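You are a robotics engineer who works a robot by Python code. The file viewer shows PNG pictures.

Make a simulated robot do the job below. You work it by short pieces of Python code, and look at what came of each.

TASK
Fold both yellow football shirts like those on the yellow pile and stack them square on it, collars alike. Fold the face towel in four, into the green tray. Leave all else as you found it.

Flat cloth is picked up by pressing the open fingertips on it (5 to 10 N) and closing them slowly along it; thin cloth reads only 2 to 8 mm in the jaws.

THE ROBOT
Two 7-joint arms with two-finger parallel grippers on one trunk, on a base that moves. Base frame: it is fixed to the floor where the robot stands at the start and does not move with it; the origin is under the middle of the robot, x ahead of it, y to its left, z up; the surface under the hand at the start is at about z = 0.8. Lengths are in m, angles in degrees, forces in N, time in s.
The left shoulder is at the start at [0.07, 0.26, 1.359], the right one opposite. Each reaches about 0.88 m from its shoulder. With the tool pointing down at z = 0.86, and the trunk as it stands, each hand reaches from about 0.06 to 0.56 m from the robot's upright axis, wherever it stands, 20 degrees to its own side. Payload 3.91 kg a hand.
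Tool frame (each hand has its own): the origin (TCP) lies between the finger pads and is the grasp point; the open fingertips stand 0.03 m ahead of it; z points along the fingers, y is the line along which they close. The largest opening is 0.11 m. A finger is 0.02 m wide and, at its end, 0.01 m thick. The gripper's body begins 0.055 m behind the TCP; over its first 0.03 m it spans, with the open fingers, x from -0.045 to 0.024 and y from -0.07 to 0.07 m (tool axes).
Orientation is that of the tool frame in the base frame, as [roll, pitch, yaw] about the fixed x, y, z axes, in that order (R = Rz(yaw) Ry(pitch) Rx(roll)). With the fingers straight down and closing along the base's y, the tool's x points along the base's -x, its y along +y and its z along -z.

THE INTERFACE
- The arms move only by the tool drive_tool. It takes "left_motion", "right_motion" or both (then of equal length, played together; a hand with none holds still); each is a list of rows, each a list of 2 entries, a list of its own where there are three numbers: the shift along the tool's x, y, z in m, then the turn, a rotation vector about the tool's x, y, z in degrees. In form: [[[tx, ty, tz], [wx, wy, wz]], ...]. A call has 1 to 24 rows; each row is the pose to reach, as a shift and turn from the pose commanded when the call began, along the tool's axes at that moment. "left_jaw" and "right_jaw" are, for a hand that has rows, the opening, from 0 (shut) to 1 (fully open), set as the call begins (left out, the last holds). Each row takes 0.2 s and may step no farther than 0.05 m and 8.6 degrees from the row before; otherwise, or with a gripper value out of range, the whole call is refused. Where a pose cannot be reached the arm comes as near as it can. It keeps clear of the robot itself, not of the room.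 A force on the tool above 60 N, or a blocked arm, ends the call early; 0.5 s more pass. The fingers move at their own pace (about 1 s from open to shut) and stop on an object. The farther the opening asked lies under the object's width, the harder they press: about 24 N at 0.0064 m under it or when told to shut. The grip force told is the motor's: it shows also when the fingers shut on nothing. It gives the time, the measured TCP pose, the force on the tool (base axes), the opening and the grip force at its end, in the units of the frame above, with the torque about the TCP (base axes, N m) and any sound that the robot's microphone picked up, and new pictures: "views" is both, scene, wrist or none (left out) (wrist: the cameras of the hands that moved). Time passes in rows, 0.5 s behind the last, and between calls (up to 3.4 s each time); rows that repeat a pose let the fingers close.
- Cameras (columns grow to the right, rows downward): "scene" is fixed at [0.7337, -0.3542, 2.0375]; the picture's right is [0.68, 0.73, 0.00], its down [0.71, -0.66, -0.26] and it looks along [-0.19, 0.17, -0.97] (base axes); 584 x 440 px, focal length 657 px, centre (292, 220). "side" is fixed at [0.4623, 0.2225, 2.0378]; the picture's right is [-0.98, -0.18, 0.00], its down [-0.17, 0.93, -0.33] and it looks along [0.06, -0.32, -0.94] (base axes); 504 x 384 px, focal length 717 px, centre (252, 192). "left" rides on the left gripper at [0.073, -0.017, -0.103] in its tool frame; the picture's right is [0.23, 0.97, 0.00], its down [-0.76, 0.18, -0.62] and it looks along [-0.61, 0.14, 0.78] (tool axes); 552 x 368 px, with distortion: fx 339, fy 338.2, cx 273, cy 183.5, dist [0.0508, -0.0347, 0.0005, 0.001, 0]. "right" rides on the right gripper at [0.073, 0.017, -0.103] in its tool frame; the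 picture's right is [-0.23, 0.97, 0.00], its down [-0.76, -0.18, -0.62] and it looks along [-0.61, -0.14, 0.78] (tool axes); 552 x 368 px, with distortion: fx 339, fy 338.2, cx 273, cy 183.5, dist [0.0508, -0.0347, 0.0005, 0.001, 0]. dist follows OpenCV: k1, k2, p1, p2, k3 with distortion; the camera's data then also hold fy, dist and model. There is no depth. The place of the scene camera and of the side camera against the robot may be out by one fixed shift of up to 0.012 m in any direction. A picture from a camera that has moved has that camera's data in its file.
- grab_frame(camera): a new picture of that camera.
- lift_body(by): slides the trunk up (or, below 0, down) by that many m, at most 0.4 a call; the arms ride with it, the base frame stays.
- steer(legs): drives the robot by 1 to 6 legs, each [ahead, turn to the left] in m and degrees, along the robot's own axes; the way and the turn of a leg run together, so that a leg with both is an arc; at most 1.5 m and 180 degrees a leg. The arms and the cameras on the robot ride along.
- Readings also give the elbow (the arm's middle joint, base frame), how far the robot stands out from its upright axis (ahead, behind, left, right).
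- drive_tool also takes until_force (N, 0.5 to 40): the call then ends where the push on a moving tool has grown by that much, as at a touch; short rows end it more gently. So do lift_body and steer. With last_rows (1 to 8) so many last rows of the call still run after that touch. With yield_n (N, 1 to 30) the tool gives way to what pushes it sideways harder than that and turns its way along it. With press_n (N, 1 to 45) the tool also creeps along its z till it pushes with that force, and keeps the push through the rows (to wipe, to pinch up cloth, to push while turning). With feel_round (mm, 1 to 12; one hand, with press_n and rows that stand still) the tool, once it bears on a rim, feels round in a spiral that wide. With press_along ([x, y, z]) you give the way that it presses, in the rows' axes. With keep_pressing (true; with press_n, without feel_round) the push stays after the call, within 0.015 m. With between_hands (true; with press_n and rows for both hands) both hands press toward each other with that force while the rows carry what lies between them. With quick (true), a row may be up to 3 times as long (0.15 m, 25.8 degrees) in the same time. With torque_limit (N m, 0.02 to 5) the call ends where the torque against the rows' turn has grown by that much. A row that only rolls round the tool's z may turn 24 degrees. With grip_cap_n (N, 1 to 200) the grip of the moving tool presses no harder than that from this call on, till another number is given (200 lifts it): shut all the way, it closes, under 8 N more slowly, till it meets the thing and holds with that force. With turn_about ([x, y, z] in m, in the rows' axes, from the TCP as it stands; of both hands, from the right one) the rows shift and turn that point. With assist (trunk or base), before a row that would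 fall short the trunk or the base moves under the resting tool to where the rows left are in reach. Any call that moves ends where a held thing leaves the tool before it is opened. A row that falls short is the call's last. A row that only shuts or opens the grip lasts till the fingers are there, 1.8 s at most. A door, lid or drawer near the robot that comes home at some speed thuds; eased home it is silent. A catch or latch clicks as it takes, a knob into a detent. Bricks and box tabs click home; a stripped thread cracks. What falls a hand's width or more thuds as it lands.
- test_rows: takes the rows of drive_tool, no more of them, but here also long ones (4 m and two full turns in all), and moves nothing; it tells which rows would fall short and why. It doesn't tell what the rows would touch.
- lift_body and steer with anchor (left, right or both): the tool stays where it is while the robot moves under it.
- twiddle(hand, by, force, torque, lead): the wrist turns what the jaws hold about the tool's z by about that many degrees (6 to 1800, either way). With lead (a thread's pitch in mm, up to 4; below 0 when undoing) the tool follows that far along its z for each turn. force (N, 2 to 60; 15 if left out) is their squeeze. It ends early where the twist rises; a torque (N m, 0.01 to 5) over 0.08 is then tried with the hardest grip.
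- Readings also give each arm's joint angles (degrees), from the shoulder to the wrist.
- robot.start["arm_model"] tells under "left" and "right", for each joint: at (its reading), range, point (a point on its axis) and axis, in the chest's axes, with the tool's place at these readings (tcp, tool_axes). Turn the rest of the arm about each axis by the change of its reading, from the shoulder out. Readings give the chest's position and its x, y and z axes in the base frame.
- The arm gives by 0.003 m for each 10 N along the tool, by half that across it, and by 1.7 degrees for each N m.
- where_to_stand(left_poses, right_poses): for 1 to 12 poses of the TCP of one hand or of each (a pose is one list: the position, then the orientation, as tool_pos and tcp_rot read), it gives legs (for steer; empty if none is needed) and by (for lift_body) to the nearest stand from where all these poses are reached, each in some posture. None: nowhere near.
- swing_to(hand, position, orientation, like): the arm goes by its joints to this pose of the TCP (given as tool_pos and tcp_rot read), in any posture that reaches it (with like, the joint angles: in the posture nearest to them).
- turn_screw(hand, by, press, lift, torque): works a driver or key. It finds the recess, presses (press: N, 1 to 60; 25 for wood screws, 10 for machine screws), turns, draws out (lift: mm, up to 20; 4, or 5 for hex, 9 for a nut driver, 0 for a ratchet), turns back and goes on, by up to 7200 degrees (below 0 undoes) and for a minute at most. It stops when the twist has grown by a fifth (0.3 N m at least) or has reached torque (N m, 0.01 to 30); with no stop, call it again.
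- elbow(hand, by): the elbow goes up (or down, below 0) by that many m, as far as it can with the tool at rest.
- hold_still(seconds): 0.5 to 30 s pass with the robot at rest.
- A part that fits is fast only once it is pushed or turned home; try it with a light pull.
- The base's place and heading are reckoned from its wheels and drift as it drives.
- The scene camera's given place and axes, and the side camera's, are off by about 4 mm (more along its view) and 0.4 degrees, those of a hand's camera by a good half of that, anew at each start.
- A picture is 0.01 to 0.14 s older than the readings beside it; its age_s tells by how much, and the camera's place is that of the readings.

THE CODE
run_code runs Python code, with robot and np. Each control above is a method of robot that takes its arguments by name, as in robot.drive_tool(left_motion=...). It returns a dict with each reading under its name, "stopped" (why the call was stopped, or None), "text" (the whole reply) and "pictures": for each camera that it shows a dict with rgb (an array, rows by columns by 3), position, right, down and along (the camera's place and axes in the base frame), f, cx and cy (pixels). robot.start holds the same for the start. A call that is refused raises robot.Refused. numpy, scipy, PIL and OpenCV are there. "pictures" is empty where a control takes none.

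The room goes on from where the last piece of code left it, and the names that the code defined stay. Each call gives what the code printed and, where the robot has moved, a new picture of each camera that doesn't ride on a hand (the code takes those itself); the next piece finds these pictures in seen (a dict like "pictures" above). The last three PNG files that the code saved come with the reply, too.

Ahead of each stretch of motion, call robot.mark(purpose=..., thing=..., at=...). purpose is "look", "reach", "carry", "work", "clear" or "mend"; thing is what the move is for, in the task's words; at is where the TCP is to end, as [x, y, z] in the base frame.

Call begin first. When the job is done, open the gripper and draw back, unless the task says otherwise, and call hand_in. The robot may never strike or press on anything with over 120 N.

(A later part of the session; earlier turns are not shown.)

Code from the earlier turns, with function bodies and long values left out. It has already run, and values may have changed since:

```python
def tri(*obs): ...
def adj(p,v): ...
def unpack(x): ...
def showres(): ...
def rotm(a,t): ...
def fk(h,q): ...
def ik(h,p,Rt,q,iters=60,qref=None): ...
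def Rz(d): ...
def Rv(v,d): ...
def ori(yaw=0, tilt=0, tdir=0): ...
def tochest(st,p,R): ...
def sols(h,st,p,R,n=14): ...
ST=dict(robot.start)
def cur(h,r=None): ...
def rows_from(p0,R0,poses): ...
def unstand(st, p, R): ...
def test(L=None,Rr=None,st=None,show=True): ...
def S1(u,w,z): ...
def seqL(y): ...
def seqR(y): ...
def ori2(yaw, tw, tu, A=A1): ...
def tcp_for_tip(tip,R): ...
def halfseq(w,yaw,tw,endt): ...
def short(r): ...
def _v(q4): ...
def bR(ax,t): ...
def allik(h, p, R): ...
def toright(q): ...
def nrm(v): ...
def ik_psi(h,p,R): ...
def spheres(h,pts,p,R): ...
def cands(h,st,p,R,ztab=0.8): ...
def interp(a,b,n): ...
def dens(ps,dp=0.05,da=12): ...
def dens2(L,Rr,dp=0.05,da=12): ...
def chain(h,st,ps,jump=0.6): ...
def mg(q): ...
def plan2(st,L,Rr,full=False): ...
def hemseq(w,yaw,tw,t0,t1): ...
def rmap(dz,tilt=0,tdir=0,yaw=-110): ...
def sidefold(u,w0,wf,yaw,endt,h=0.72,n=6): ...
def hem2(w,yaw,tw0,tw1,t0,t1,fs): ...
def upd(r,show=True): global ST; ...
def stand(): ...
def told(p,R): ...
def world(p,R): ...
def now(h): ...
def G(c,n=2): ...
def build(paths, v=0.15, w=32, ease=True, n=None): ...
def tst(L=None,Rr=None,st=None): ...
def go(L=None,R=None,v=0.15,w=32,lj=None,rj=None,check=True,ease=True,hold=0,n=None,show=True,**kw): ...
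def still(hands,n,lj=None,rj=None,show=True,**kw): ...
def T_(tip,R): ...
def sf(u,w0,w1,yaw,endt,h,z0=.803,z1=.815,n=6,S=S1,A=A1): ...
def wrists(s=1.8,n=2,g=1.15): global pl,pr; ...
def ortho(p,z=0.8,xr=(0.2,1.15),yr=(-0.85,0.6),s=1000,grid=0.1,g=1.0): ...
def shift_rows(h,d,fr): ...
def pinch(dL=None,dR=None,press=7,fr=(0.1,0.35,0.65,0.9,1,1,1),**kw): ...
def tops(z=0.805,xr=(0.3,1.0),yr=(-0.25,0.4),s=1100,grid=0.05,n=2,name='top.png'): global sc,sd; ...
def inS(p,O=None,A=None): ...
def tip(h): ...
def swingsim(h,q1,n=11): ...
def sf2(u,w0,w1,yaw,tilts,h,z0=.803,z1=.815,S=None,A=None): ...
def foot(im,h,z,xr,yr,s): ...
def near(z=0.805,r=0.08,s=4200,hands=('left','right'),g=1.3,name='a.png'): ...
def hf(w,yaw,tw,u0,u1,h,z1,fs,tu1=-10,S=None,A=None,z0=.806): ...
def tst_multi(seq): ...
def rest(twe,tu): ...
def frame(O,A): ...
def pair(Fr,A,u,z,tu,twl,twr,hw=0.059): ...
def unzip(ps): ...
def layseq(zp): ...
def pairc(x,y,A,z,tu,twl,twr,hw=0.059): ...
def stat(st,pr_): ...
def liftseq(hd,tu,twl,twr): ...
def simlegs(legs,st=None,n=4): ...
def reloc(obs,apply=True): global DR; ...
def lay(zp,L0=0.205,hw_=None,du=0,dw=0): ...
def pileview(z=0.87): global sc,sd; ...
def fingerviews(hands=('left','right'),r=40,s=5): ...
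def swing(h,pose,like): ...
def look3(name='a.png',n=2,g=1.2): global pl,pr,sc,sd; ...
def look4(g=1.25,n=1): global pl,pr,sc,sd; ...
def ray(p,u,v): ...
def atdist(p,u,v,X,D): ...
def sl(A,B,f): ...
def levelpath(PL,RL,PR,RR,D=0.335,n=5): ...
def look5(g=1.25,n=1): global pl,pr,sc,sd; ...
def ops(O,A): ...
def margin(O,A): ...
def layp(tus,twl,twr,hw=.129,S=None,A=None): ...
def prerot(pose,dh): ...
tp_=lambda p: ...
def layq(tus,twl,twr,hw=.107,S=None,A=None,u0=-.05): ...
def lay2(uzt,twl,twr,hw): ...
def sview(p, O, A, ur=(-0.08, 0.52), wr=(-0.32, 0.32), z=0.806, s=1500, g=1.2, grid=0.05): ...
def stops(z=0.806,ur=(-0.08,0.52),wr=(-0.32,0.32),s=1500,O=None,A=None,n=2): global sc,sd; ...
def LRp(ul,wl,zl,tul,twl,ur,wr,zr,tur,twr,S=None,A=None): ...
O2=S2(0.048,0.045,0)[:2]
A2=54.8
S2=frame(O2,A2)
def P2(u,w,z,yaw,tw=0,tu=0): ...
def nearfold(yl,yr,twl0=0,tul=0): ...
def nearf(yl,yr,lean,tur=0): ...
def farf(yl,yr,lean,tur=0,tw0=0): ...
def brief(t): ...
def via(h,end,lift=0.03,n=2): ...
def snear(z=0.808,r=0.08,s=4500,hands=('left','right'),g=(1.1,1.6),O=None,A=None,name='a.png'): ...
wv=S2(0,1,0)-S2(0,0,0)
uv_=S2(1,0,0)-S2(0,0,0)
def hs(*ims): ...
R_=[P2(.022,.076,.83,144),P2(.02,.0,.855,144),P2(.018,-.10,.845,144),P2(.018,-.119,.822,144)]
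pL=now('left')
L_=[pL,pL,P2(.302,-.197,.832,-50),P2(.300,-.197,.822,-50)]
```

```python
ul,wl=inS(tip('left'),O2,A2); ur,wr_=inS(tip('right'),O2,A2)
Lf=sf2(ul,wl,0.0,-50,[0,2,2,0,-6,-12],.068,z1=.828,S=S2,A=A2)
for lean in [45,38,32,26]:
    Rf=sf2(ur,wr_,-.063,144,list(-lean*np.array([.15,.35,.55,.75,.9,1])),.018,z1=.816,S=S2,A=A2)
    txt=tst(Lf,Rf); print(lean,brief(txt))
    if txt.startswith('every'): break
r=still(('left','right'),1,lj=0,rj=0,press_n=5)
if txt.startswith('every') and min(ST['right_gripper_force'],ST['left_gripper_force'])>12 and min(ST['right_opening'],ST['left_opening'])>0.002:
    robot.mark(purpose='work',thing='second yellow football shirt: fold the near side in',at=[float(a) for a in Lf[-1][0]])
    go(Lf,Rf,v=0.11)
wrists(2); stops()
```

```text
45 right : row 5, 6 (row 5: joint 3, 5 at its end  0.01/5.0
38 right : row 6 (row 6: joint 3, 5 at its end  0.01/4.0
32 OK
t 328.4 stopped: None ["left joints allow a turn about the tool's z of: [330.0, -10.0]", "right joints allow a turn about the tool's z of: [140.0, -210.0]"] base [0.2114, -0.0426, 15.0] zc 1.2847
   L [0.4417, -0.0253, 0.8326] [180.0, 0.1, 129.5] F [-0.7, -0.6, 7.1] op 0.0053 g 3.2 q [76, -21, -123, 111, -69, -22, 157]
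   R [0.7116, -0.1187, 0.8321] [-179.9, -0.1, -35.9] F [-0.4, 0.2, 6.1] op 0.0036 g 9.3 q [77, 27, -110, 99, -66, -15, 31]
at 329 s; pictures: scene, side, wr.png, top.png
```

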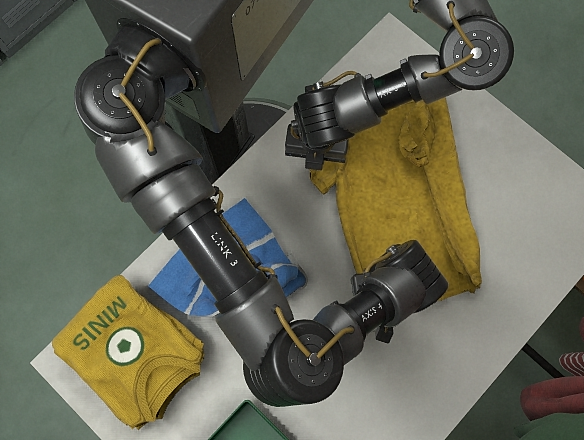

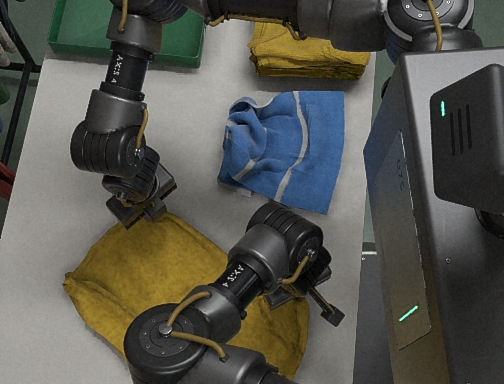

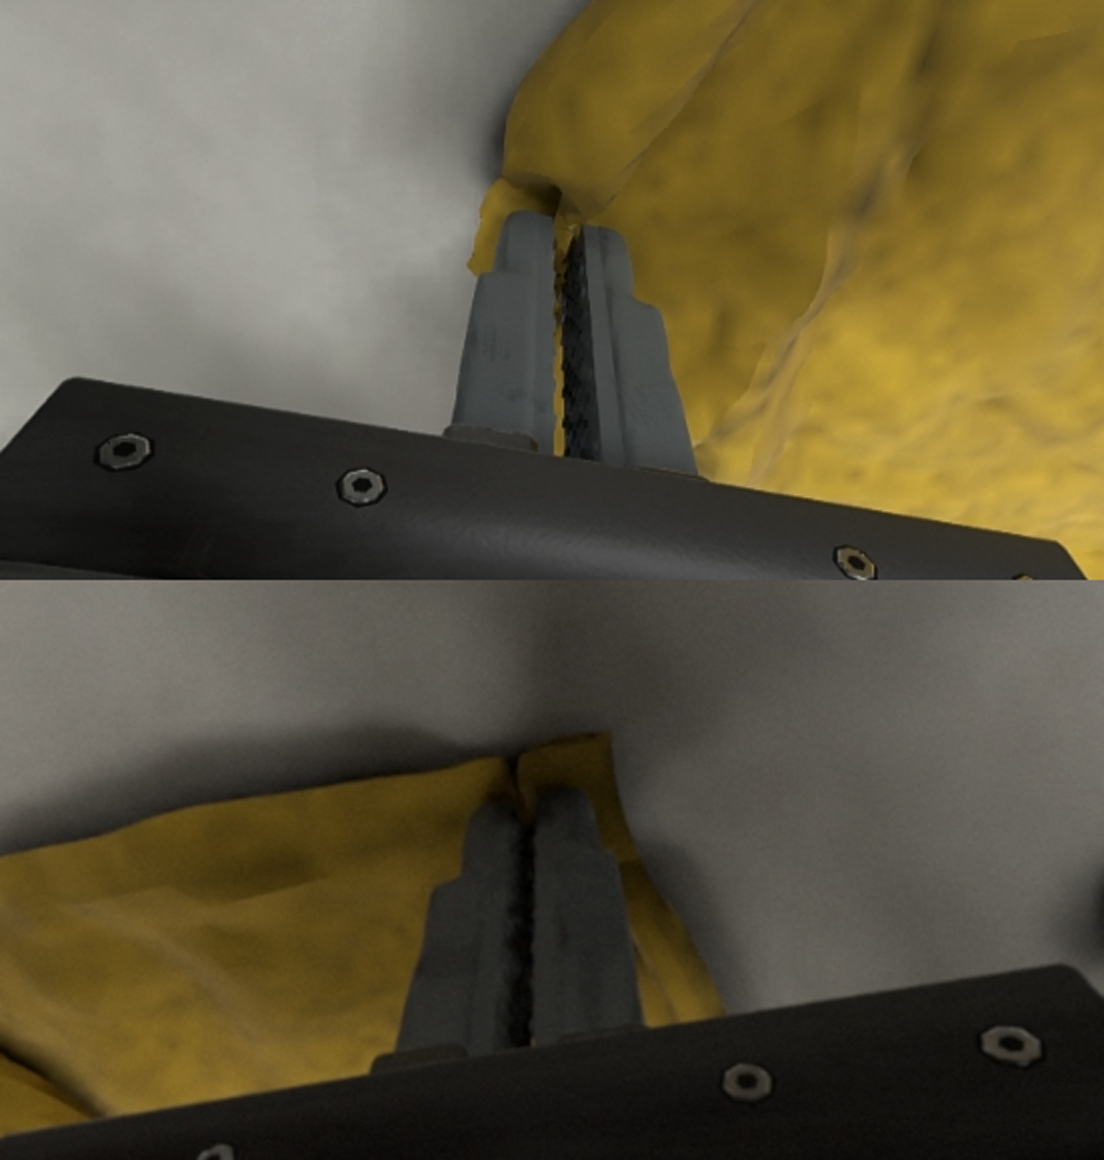

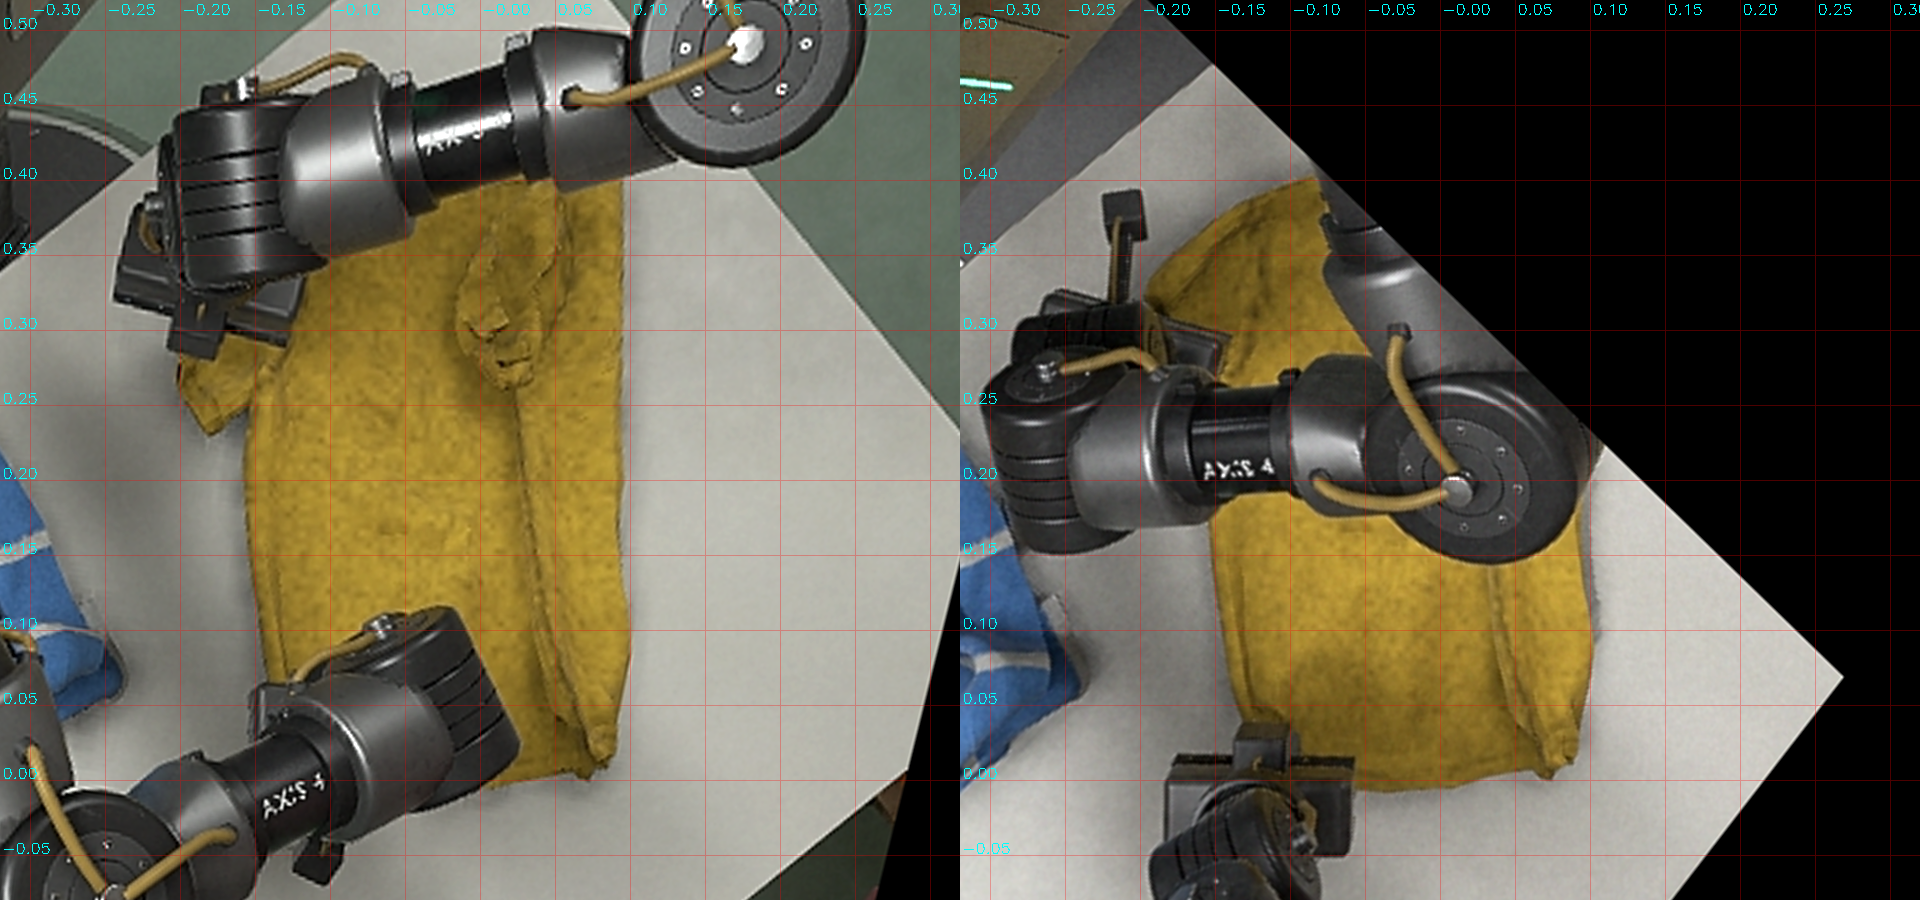

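```python
r=still(('left','right'),1,lj=0,rj=0,grip_cap_n=200)
if min(ST['right_gripper_force'],ST['left_gripper_force'])>12 and min(ST['right_opening'],ST['left_opening'])>0.002:
    robot.mark(purpose='work',thing='second yellow football shirt: fold the near side in',at=[float(a) for a in Lf[-1][0]])
    go(Lf,Rf,v=0.11)
wrists(2); stops()
```

```text
t 328.8 stopped: None ["left joints allow a turn about the tool's z of: [330.0, -10.0]", "right joints allow a turn about the tool's z of: [140.0, -210.0]"] base [0.2114, -0.0426, 15.0] zc 1.2848
   L [0.4417, -0.0253, 0.8326] [180.0, 0.1, 129.5] F [-0.3, -0.5, 6.4] op 0.005 g 3.5 q [76, -21, -123, 111, -69, -22, 157]
   R [0.7115, -0.1187, 0.8322] [-179.9, 0.0, -35.9] F [0.0, 0.2, 5.0] op 0.0036 g 9.6 q [77, 27, -110, 99, -66, -15, 31]
at 329 s; pictures: scene, side, wr.png, top.png
```

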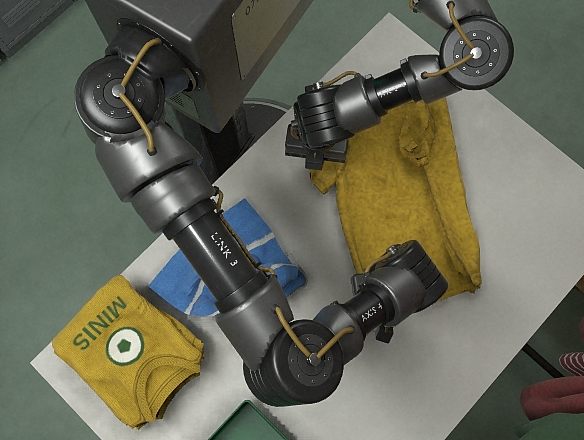

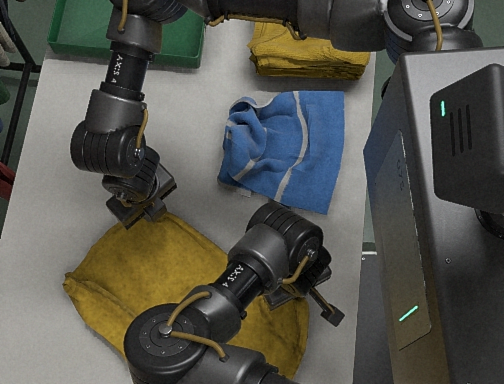

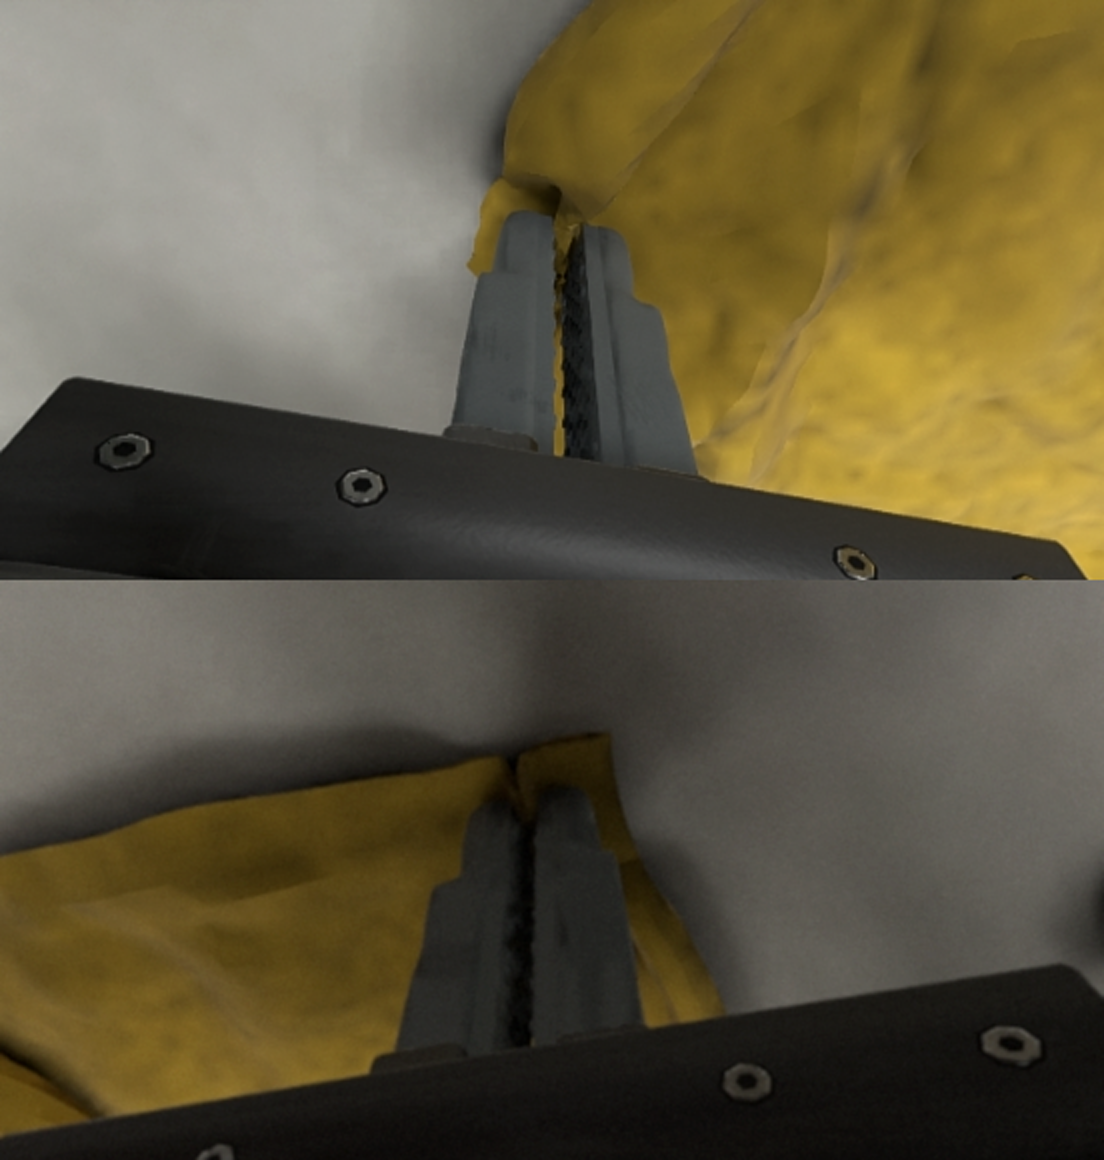

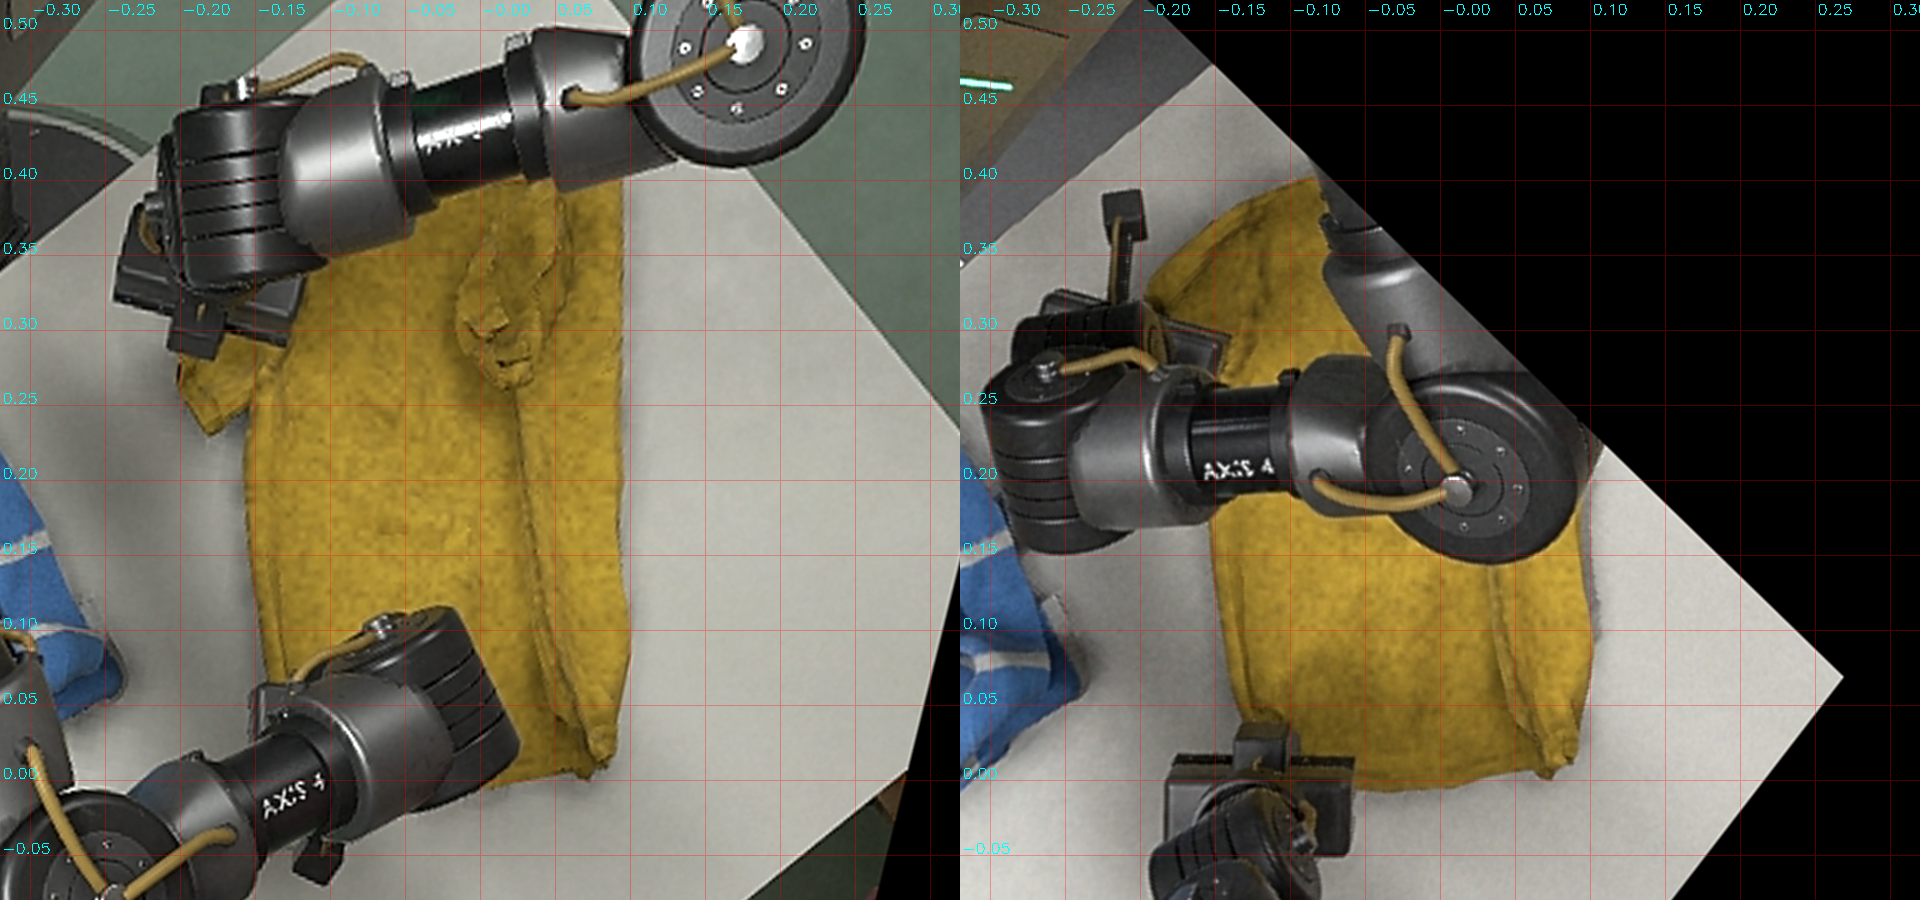

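```python
robot.mark(purpose='work',thing='second yellow football shirt: fold the near side in',at=[float(a) for a in Lf[-1][0]])
go(Lf,Rf,v=0.11,lj=0,rj=0,grip_cap_n=200)
wrists(2); stops()
```

```text
t 332.1 stopped: None ["left joints allow a turn about the tool's z of: [290.0, -60.0]", "right joints allow a turn about the tool's z of: [160.0, -190.0]"] base [0.2114, -0.0426, 15.0] zc 1.2838
   L [0.551, 0.131, 0.8561] [-168.6, 3.0, 130.5] F [0.2, 0.0, 0.1] op 0.0026 g 24.2 q [82, 14, -117, 110, -57, -8, 117]
   R [0.745, -0.0717, 0.8394] [147.9, -0.2, -35.8] F [-1.1, 1.0, -0.2] op 0.0036 g 8.5 q [80, -12, -144, 42, -79, 40, 12]
at 332 s; pictures: scene, side, wr.png, top.png
```

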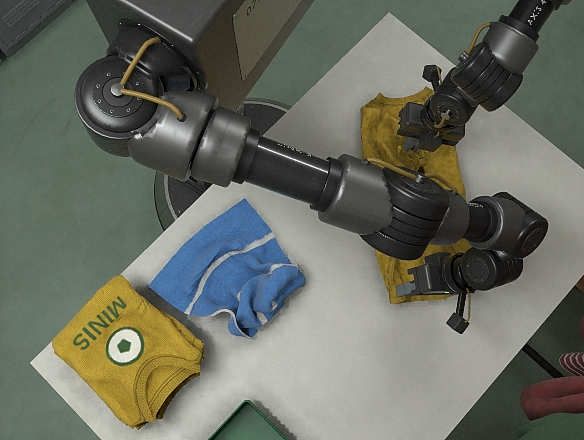

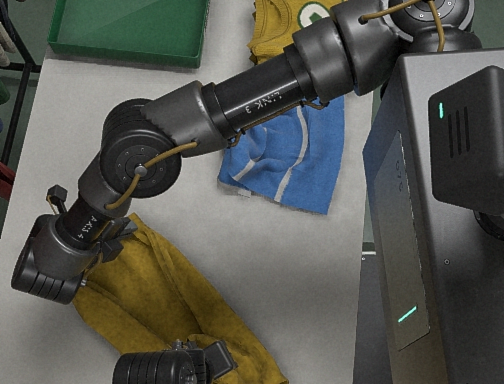

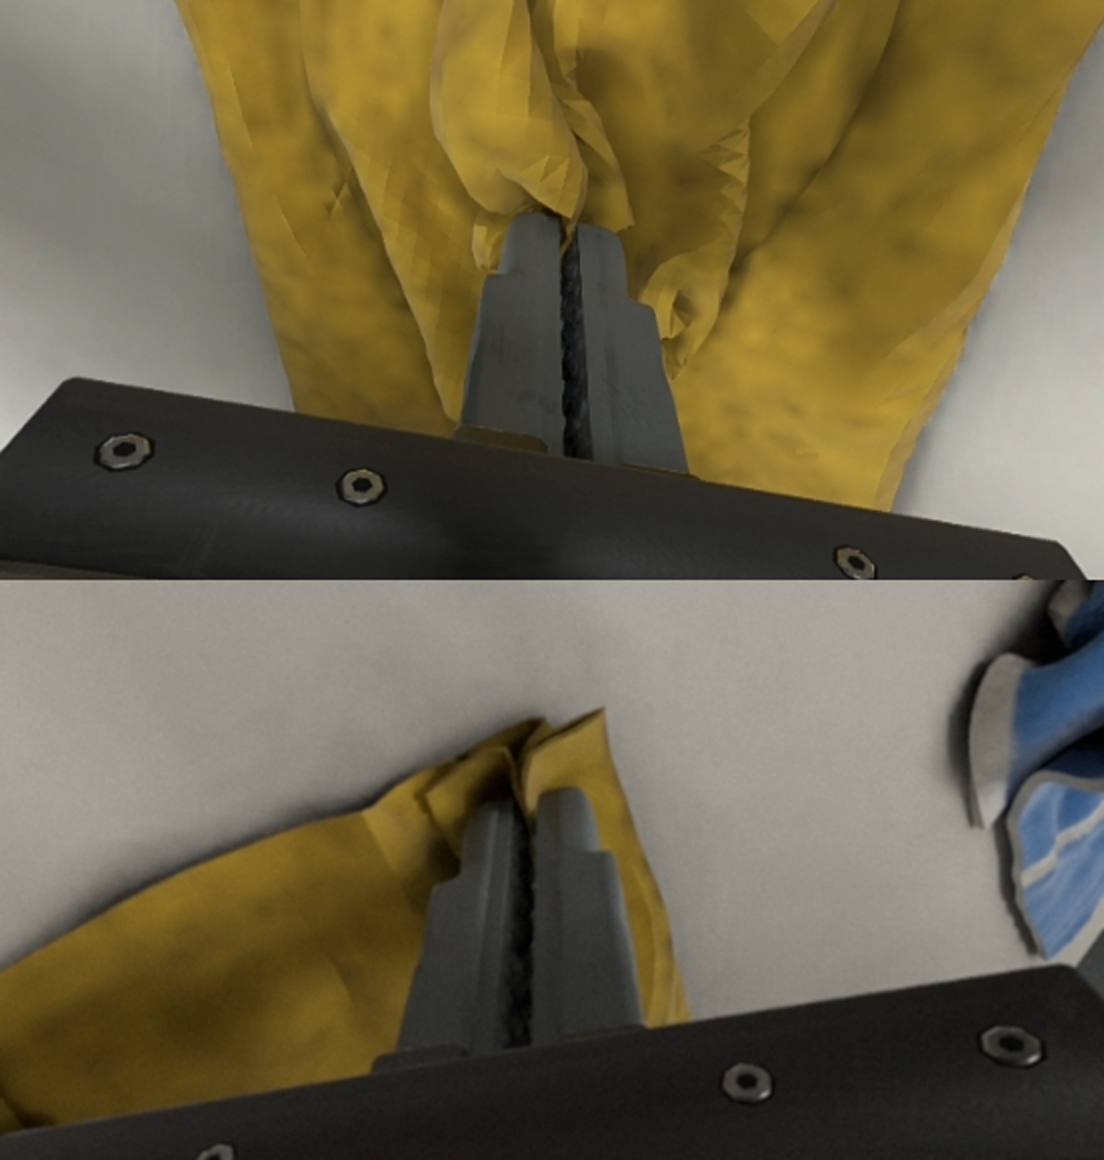

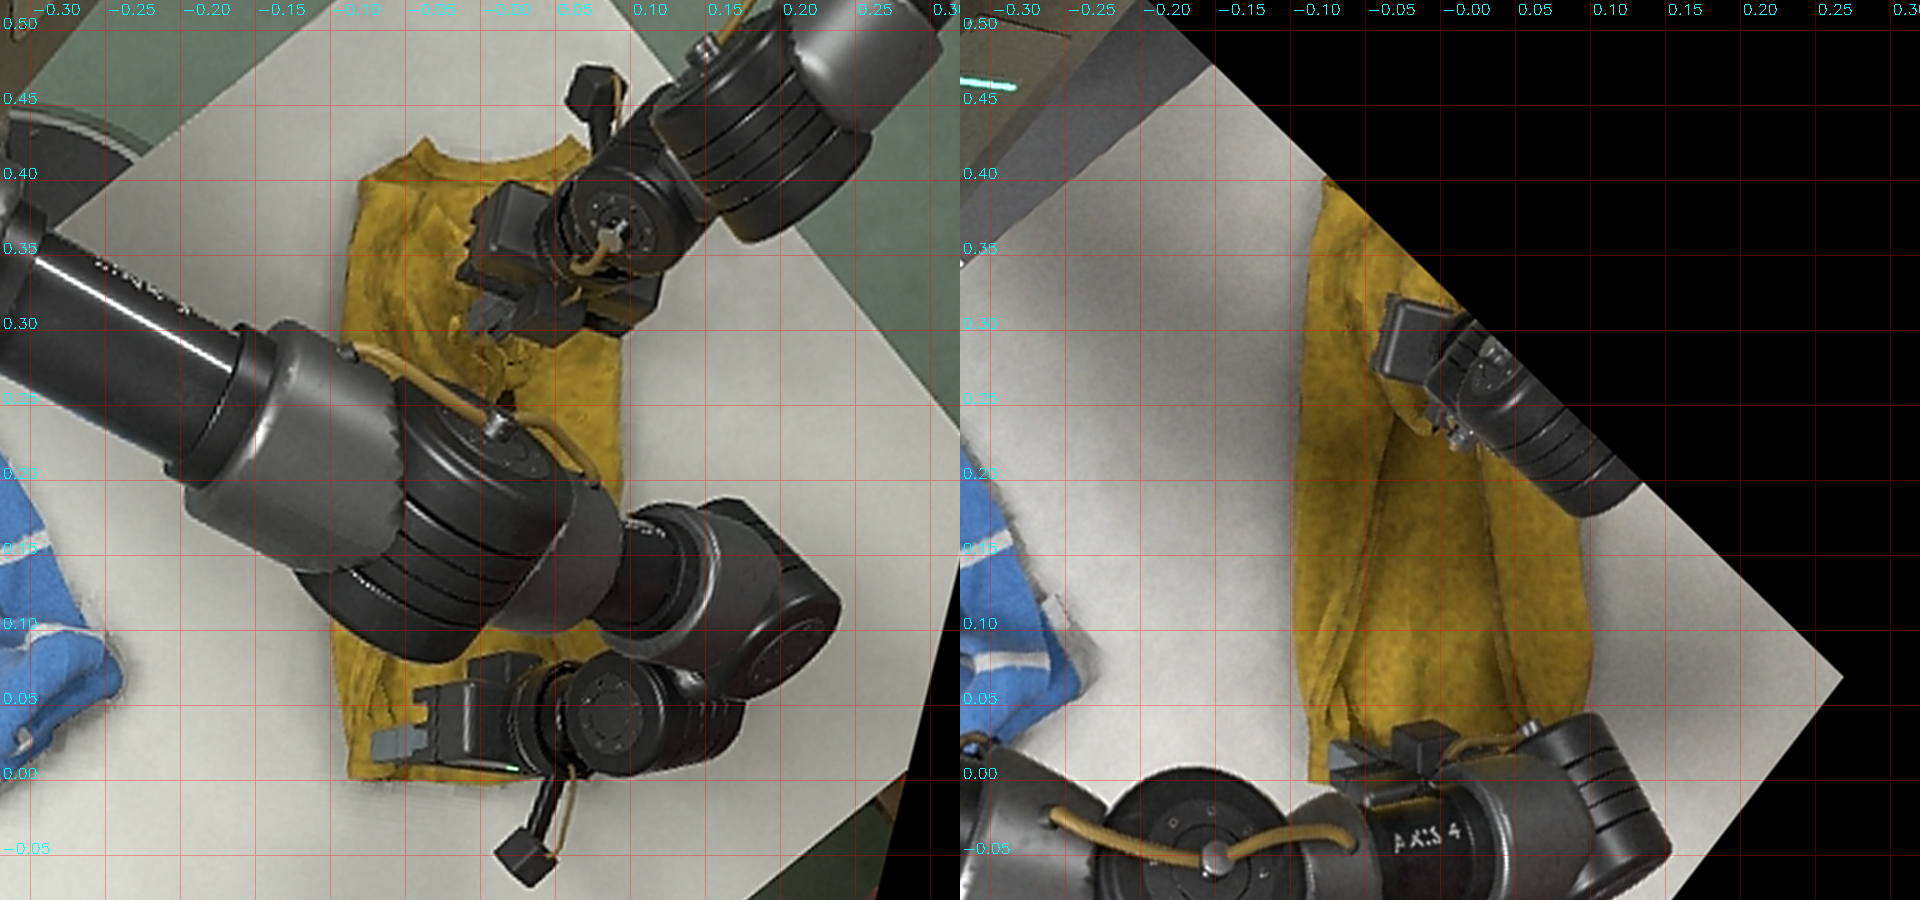

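```python
go([P2(ul,.013,.828,-50,-12)],[P2(ur,-.050,.818,144,-28)],n=3)
L_=[P2(ul,.013,.829,-50,-10),P2(ul,.02,.828,-50,-5),P2(ul,.05,.826,-50,0),P2(ul,.08,.826,-50,0),P2(ul-.02,.09,.865,-52)]
R_=[P2(ur,-.051,.821,144,-20),P2(ur,-.048,.821,144,-8),P2(ur,-.022,.819,144,0),P2(ur,.005,.819,144,0),P2(ur,.005,.86,140,0)]
print(tst(L_,R_))
robot.mark(purpose='clear',thing='second yellow football shirt: near side',at=[float(a) for a in L_[-1][0]])
go(L_,R_,v=0.08,w=32,lj=0.16,rj=0.18)
wrists(2); stops()
```

```text
t 333.3 stopped: None ["left joints allow a turn about the tool's z of: [290.0, -60.0]", "right joints allow a turn about the tool's z of: [160.0, -190.0]"] base [0.2114, -0.0426, 15.0] zc 1.2838
   L [0.559, 0.1395, 0.8575] [-168.1, 2.6, 130.5] F [0.1, -0.5, 0.1] op 0.0026 g 24.1 q [82, 15, -116, 108, -57, -6, 115]
   R [0.7512, -0.0633, 0.844] [151.9, -0.7, -35.9] F [-1.0, 1.0, -0.3] op 0.0036 g 9.2 q [82, -9, -138, 48, -77, 33, 16]
every row is in reach
t 336.1 stopped: None ["left joints allow a turn about the tool's z of: [290.0, -60.0]", "right joints allow a turn about the tool's z of: [140.0, -220.0]"] base [0.2114, -0.0426, 15.0] zc 1.2843
   L [0.616, 0.1874, 0.8952] [179.9, 0.1, 127.9] F [0.1, -0.2, -0.2] op 0.0175 g 0.0 q [90, 14, -118, 106, -63, -7, 113]
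   R [0.7739, -0.0302, 0.8905] [180.0, 0.3, -39.9] F [-0.4, 0.5, -0.5] op 0.0195 g 0.1 q [90, 12, -119, 83, -61, 3, 36]
at 336 s; pictures: scene, side, wr.png, top.png
```

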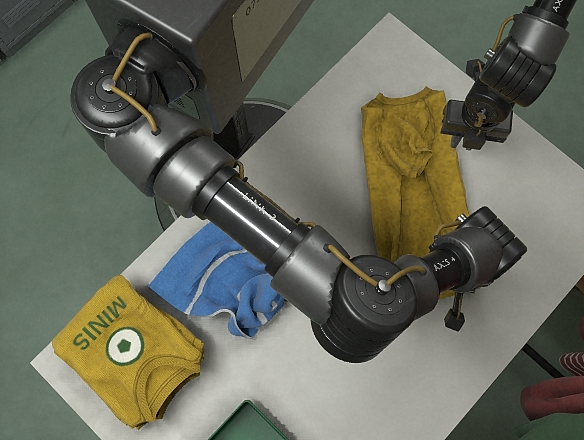

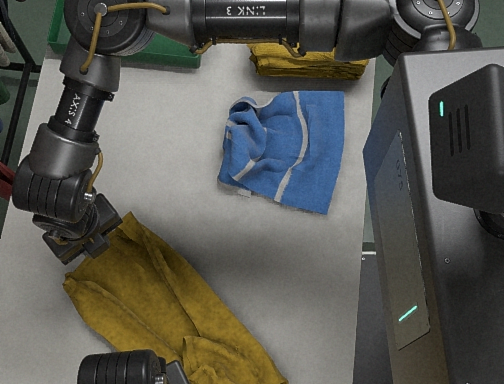

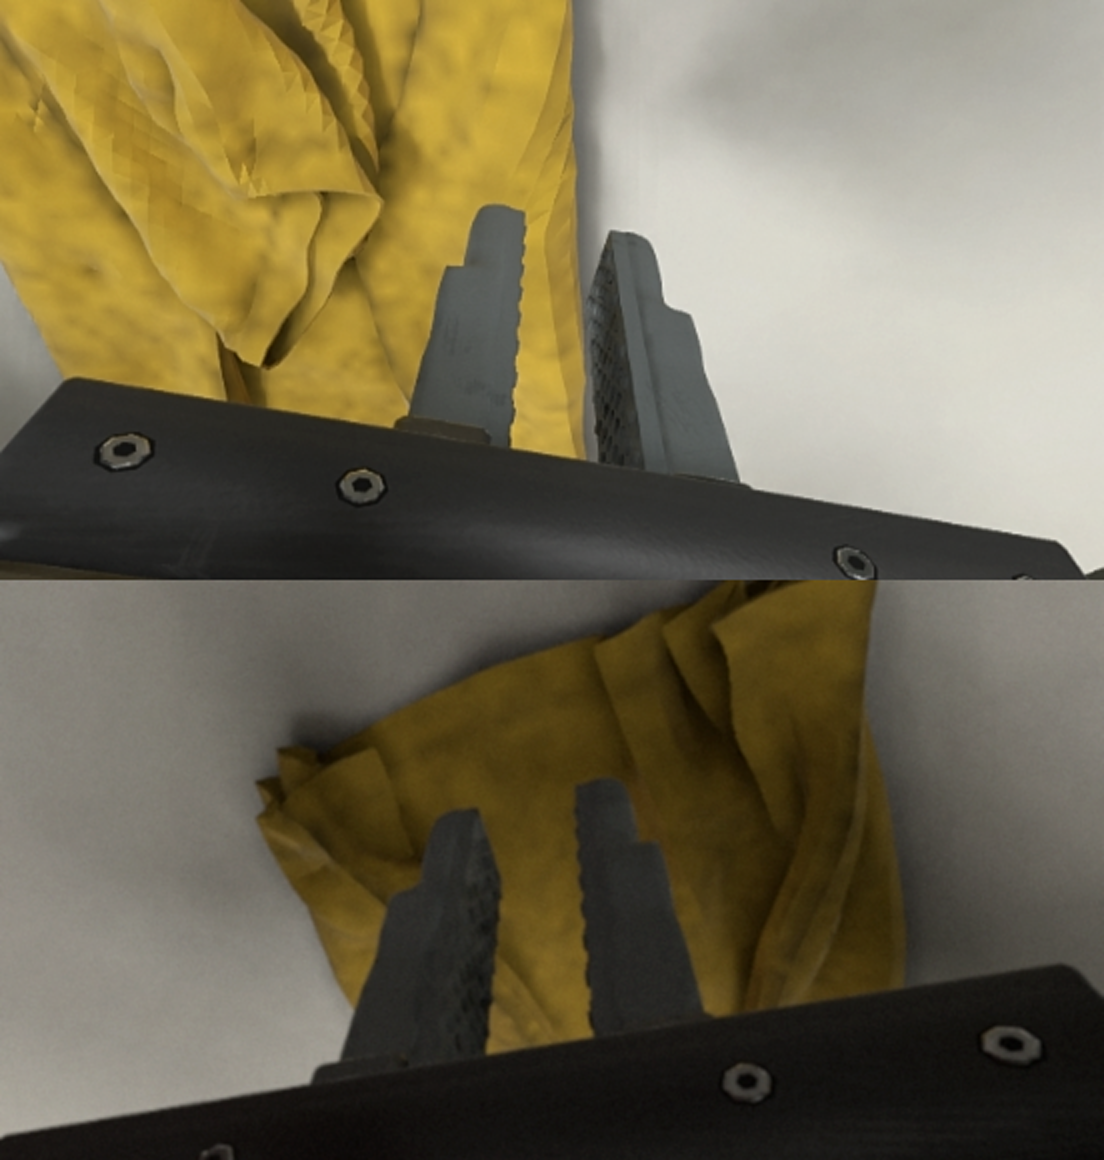

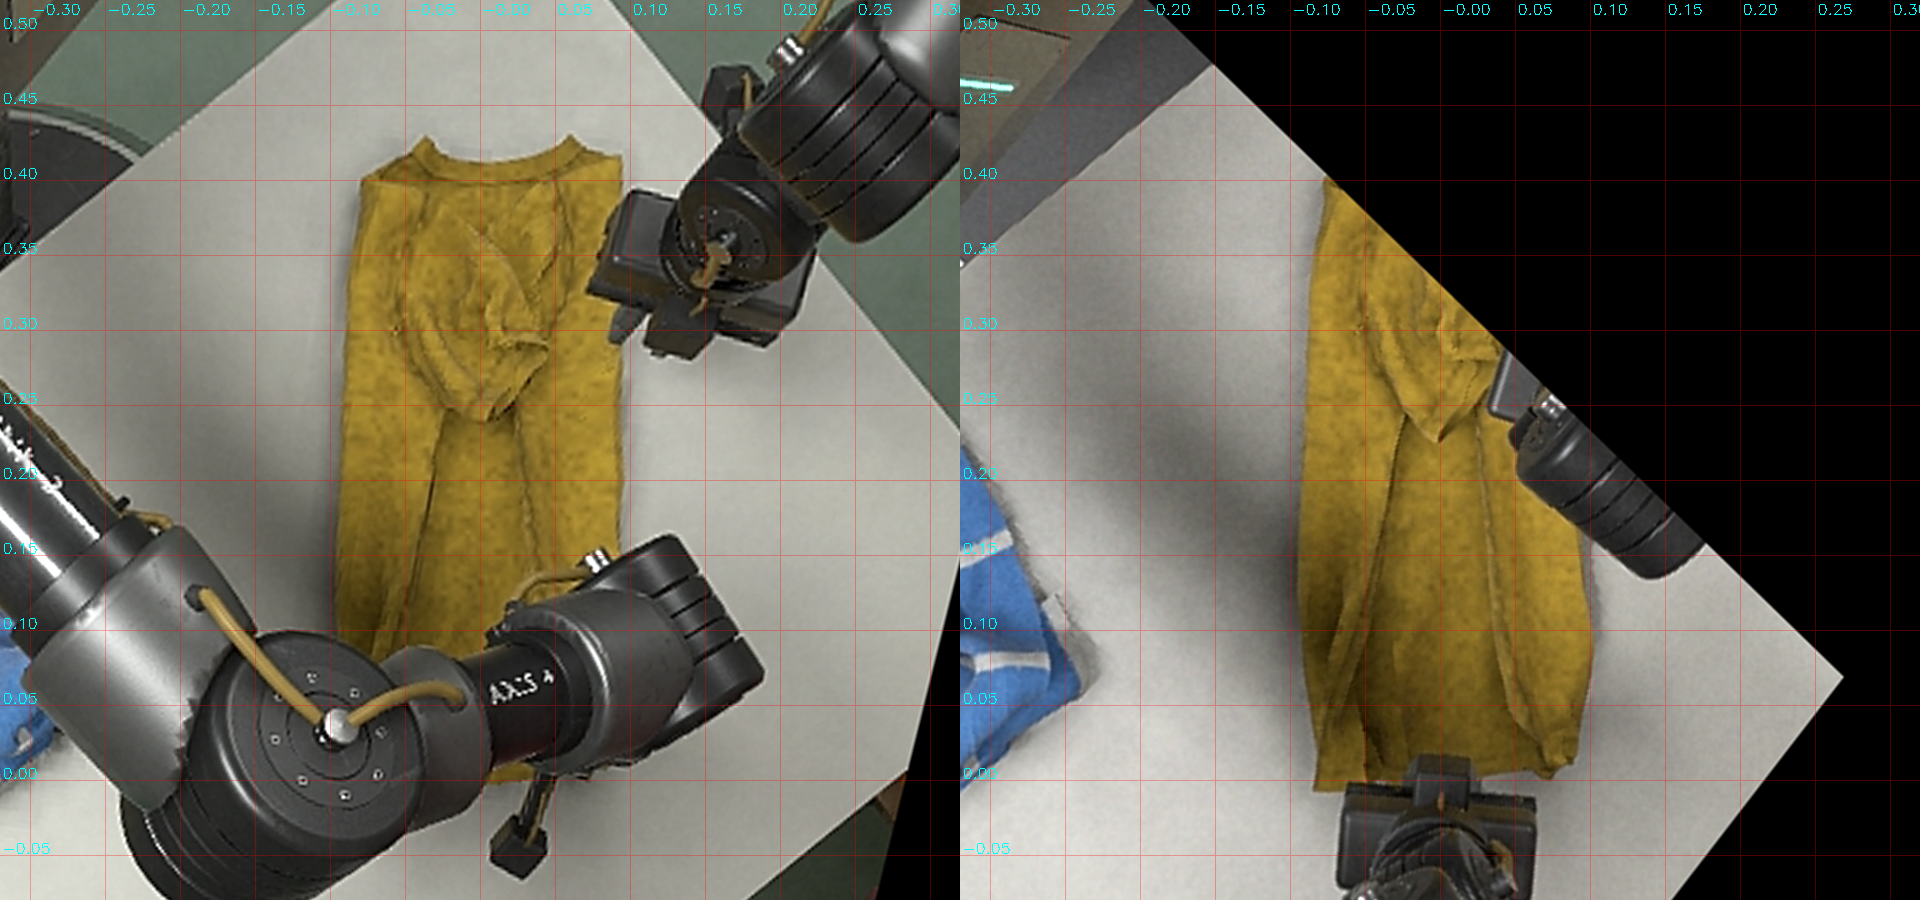

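```python
def hemseq2(twl,twr,tu1,tu0=0):
    F0=frame(S2(0,0.002,0)[:2],A2)
    out=[pair(F0,A2,.034,.86,tu0,twl,twr,.056),pair(F0,A2,.034,.803,tu0,twl,twr,.056)]
    for f in [.25,.5,.75,1]:
        out.append(pair(F0,A2,.047+(.342-.047)*(1-np.cos(np.pi*f))/2,.806+.03*f+.11*np.sin(np.pi*f),tu0+(tu1-tu0)*f,twl,twr,.056))
    out.append(pair(F0,A2,.42,.83,tu1/2,twl,twr,.056))
    return out
st=stand()
for dx,hd in [(0,15),(0,8),(0,2),(-0.04,8),(-0.04,2),(0,-4)]:
    s2=(st[0]+dx,st[1],hd,st[3])
    for twl,twr,tu1 in [(-11,11,-15),(-18,5,-15),(-11,11,0)]:
        print(dx,hd,twl,twr,tu1,brief(tst_multi([(s2,a,b) for a,b in hemseq2(twl,twr,tu1)])))
```

```text
0 15 -11 11 -15 left : row 1, 2 (row 1: joint 2, 3 at its end  0.007/2.0 |  right : row 5, 6, 7 (row 5: joint 5, 7 at its end  0.11/4.0
0 15 -18 5 -15 left : row 1, 2 (row 1: joint 2, 3 at its end  0.006/1.0 |  right : row 5, 6, 7 (row 5: joint 5, 7 at its end  0.086/4.0
0 15 -11 11 0 left : row 1, 2 (row 1: joint 2, 3 at its end  0.007/2.0 |  right : row 5, 6, 7 (row 5: joint 5, 7 at its end  0.049/0.0
0 8 -11 11 -15 right : row 5, 6, 7 (row 5: joint 5, 7 at its end  0.057/2.0
0 8 -18 5 -15 right : row 5, 6, 7 (row 5: joint 2, 5, 7 at its end  0.02/1.0
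0 8 -11 11 0 right : row 7 (row 7: the arm would meet the robot's body 0.055/0.0
0 2 -11 11 -15 right : row 5, 6, 7 (row 5: joint 2, 5 at its end  0.032/1.0
0 2 -18 5 -15 right : row 5, 6, 7 (row 5: joint 2, 5 at its end  0.039/2.0
0 2 -11 11 0 right : row 7 (row 7: the arm would meet the robot's body 0.08/0.0
-0.04 8 -11 11 -15 left : row 1, 2 (row 1: joint 3 at its end  0.004/1.0 |  right : row 6, 7 (row 6: joint 2, 5, 7 at its end  0.058/3.0
-0.04 8 -18 5 -15 left : row 1, 2 (row 1: joint 3 at its end  0.009/3.0 |  right : row 6, 7 (row 6: joint 2, 5 at its end  0.069/3.0
-0.04 8 -11 11 0 left : row 1, 2 (row 1: joint 3 at its end  0.004/1.0 |  right : row 7 (row 7: the arm would meet the robot's body 0.026/0.0
-0.04 2 -11 11 -15 right : row 5, 6, 7 (row 5: joint 2, 5 at its end  0.007/0.0
-0.04 2 -18 5 -15 right : row 5, 6, 7 (row 5: joint 2, 5 at its end  0.019/1.0
-0.04 2 -11 11 0 right : row 7 (row 7: the arm would meet the robot's body 0.055/0.0
0 -4 -11 11 -15 right : row 5, 6, 7 (row 5: joint 2, 5 at its end  0.054/2.0
0 -4 -18 5 -15 right : row 5, 6, 7 (row 5: joint 2, 5 at its end  0.068/2.0
0 -4 -11 11 0 right : row 6, 7 (row 6: joint 2, 5 at its end  0.052/0.0
at 336 s; pictures: scene, side
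```

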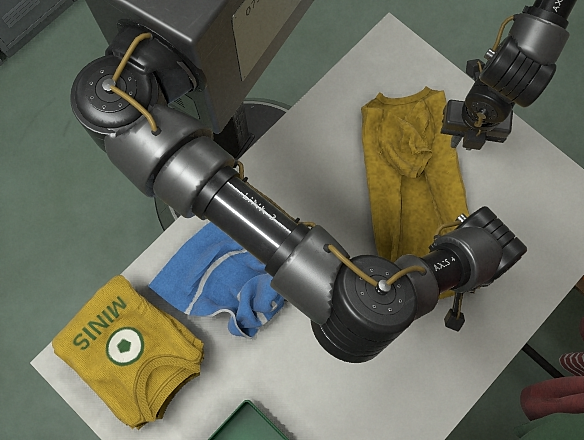

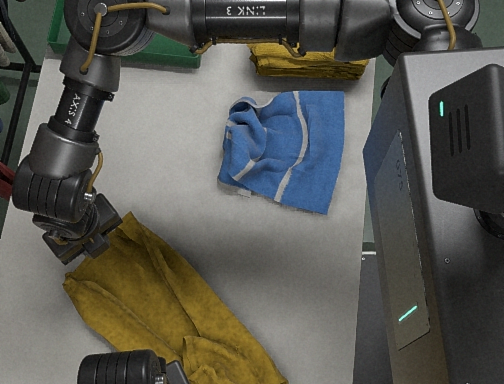

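```python
for zc in [1.354,1.42]:
  for dx,hd in [(0,10),(0,4),(-0.04,6),(-0.04,0),(-0.07,2)]:
    s2=(st[0]+dx,st[1],hd,zc)
    for twl,twr,tu1 in [(-12,10,-15),(-12,10,0)]:
        print(zc,dx,hd,twl,twr,tu1,brief(tst_multi([(s2,a,b) for a,b in hemseq2(twl,twr,tu1)])))
```

```text
1.354 0 10 -12 10 -15 left : row 2 (row 2: joint 2, 3 at its end  0.055/0.0 |  right : row 5, 6, 7 (row 5: joint 2, 5, 7 at its end  0.011/1.0
1.354 0 10 -12 10 0 left : row 2 (row 2: joint 2, 3 at its end  0.055/0.0 |  right : row 7 (row 7: the arm would meet the robot's body 0.044/0.0
1.354 0 4 -12 10 -15 right : row 5, 6, 7 (row 5: joint 2, 5 at its end  0.018/1.0
1.354 0 4 -12 10 0 right : row 7 (row 7: the arm would meet the robot's body 0.072/0.0
1.354 -0.04 6 -12 10 -15 left : row 1, 2, 3 (row 1: joint 3 at its end  0.016/5.0 |  right : row 6, 7 (row 6: the arm would meet the robot's body 0.055/3.0
1.354 -0.04 6 -12 10 0 left : row 1, 2, 3 (row 1: joint 3 at its end  0.016/5.0 |  right : row 7 (row 7: the arm would meet the robot's body 0.037/0.0
1.354 -0.04 0 -12 10 -15 left : row 2 (row 2: joint 3 at its end  0.029/0.0 |  right : row 5, 6, 7 (row 5: joint 2, 5 at its end  0.007/0.0
1.354 -0.04 0 -12 10 0 left : row 2 (row 2: joint 3 at its end  0.029/0.0 |  right : row 7 (row 7: the arm would meet the robot's body 0.072/0.0
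1.354 -0.07 2 -12 10 -15 left : row 1, 2, 3 (row 1: joint 3 at its end  0.024/6.0 |  right : row 6, 7 (row 6: the arm would meet the robot's body 0.059/3.0
1.354 -0.07 2 -12 10 0 left : row 1, 2, 3 (row 1: joint 3 at its end  0.024/6.0 |  right : row 7 (row 7: the arm would meet the robot's body 0.046/0.0
1.42 0 10 -12 10 -15 left : row 1, 2, 3 (row 1: joint 3 at its end  0.026/7.0 |  right : row 6, 7 (row 6: the arm would meet the robot's body 0.063/3.0
1.42 0 10 -12 10 0 left : row 1, 2, 3 (row 1: joint 3 at its end  0.026/7.0 |  right : row 7 (row 7: the arm would meet the robot's body 0.038/0.0
1.42 0 4 -12 10 -15 left : row 2 (row 2: joint 3 at its end  0.058/0.0 |  right : row 5, 6, 7 (row 5: the arm would meet the robot's body 0.011/0.0
1.42 0 4 -12 10 0 left : row 2 (row 2: joint 3 at its end  0.058/0.0 |  right : row 7 (row 7: the arm would meet the robot's body 0.071/0.0
1.42 -0.04 6 -12 10 -15 left : row 1, 2, 3 (row 1: joint 3 at its end  0.041/10.0 |  right : row 6, 7 (row 6: the arm would meet the robot's body 0.051/2.0
1.42 -0.04 6 -12 10 0 left : row 1, 2, 3 (row 1: joint 3 at its end  0.041/10.0 |  right : row 7 (row 7: the arm would meet the robot's body 0.042/0.0
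1.42 -0.04 0 -12 10 -15 left : row 1, 2, 3 (row 1: joint 3 at its end  0.016/4.0 |  right : row 5, 6, 7 (row 5: the arm would meet the robot's body 0.008/0.0
1.42 -0.04 0 -12 10 0 left : row 1, 2, 3 (row 1: joint 3 at its end  0.016/4.0 |  right : row 7 (row 7: the arm would meet the robot's body 0.078/0.0
1.42 -0.07 2 -12 10 -15 left : row 1, 2, 3 (row 1: joint 3 at its end  0.048/11.0 |  right : row 6, 7 (row 6: the arm would meet the robot's body 0.063/3.0
1.42 -0.07 2 -12 10 0 left : row 1, 2, 3 (row 1: joint 3 at its end  0.048/11.0 |  right : row 7 (row 7: the arm would meet the robot's body 0.055/0.0
at 336 s; pictures: scene, side
```

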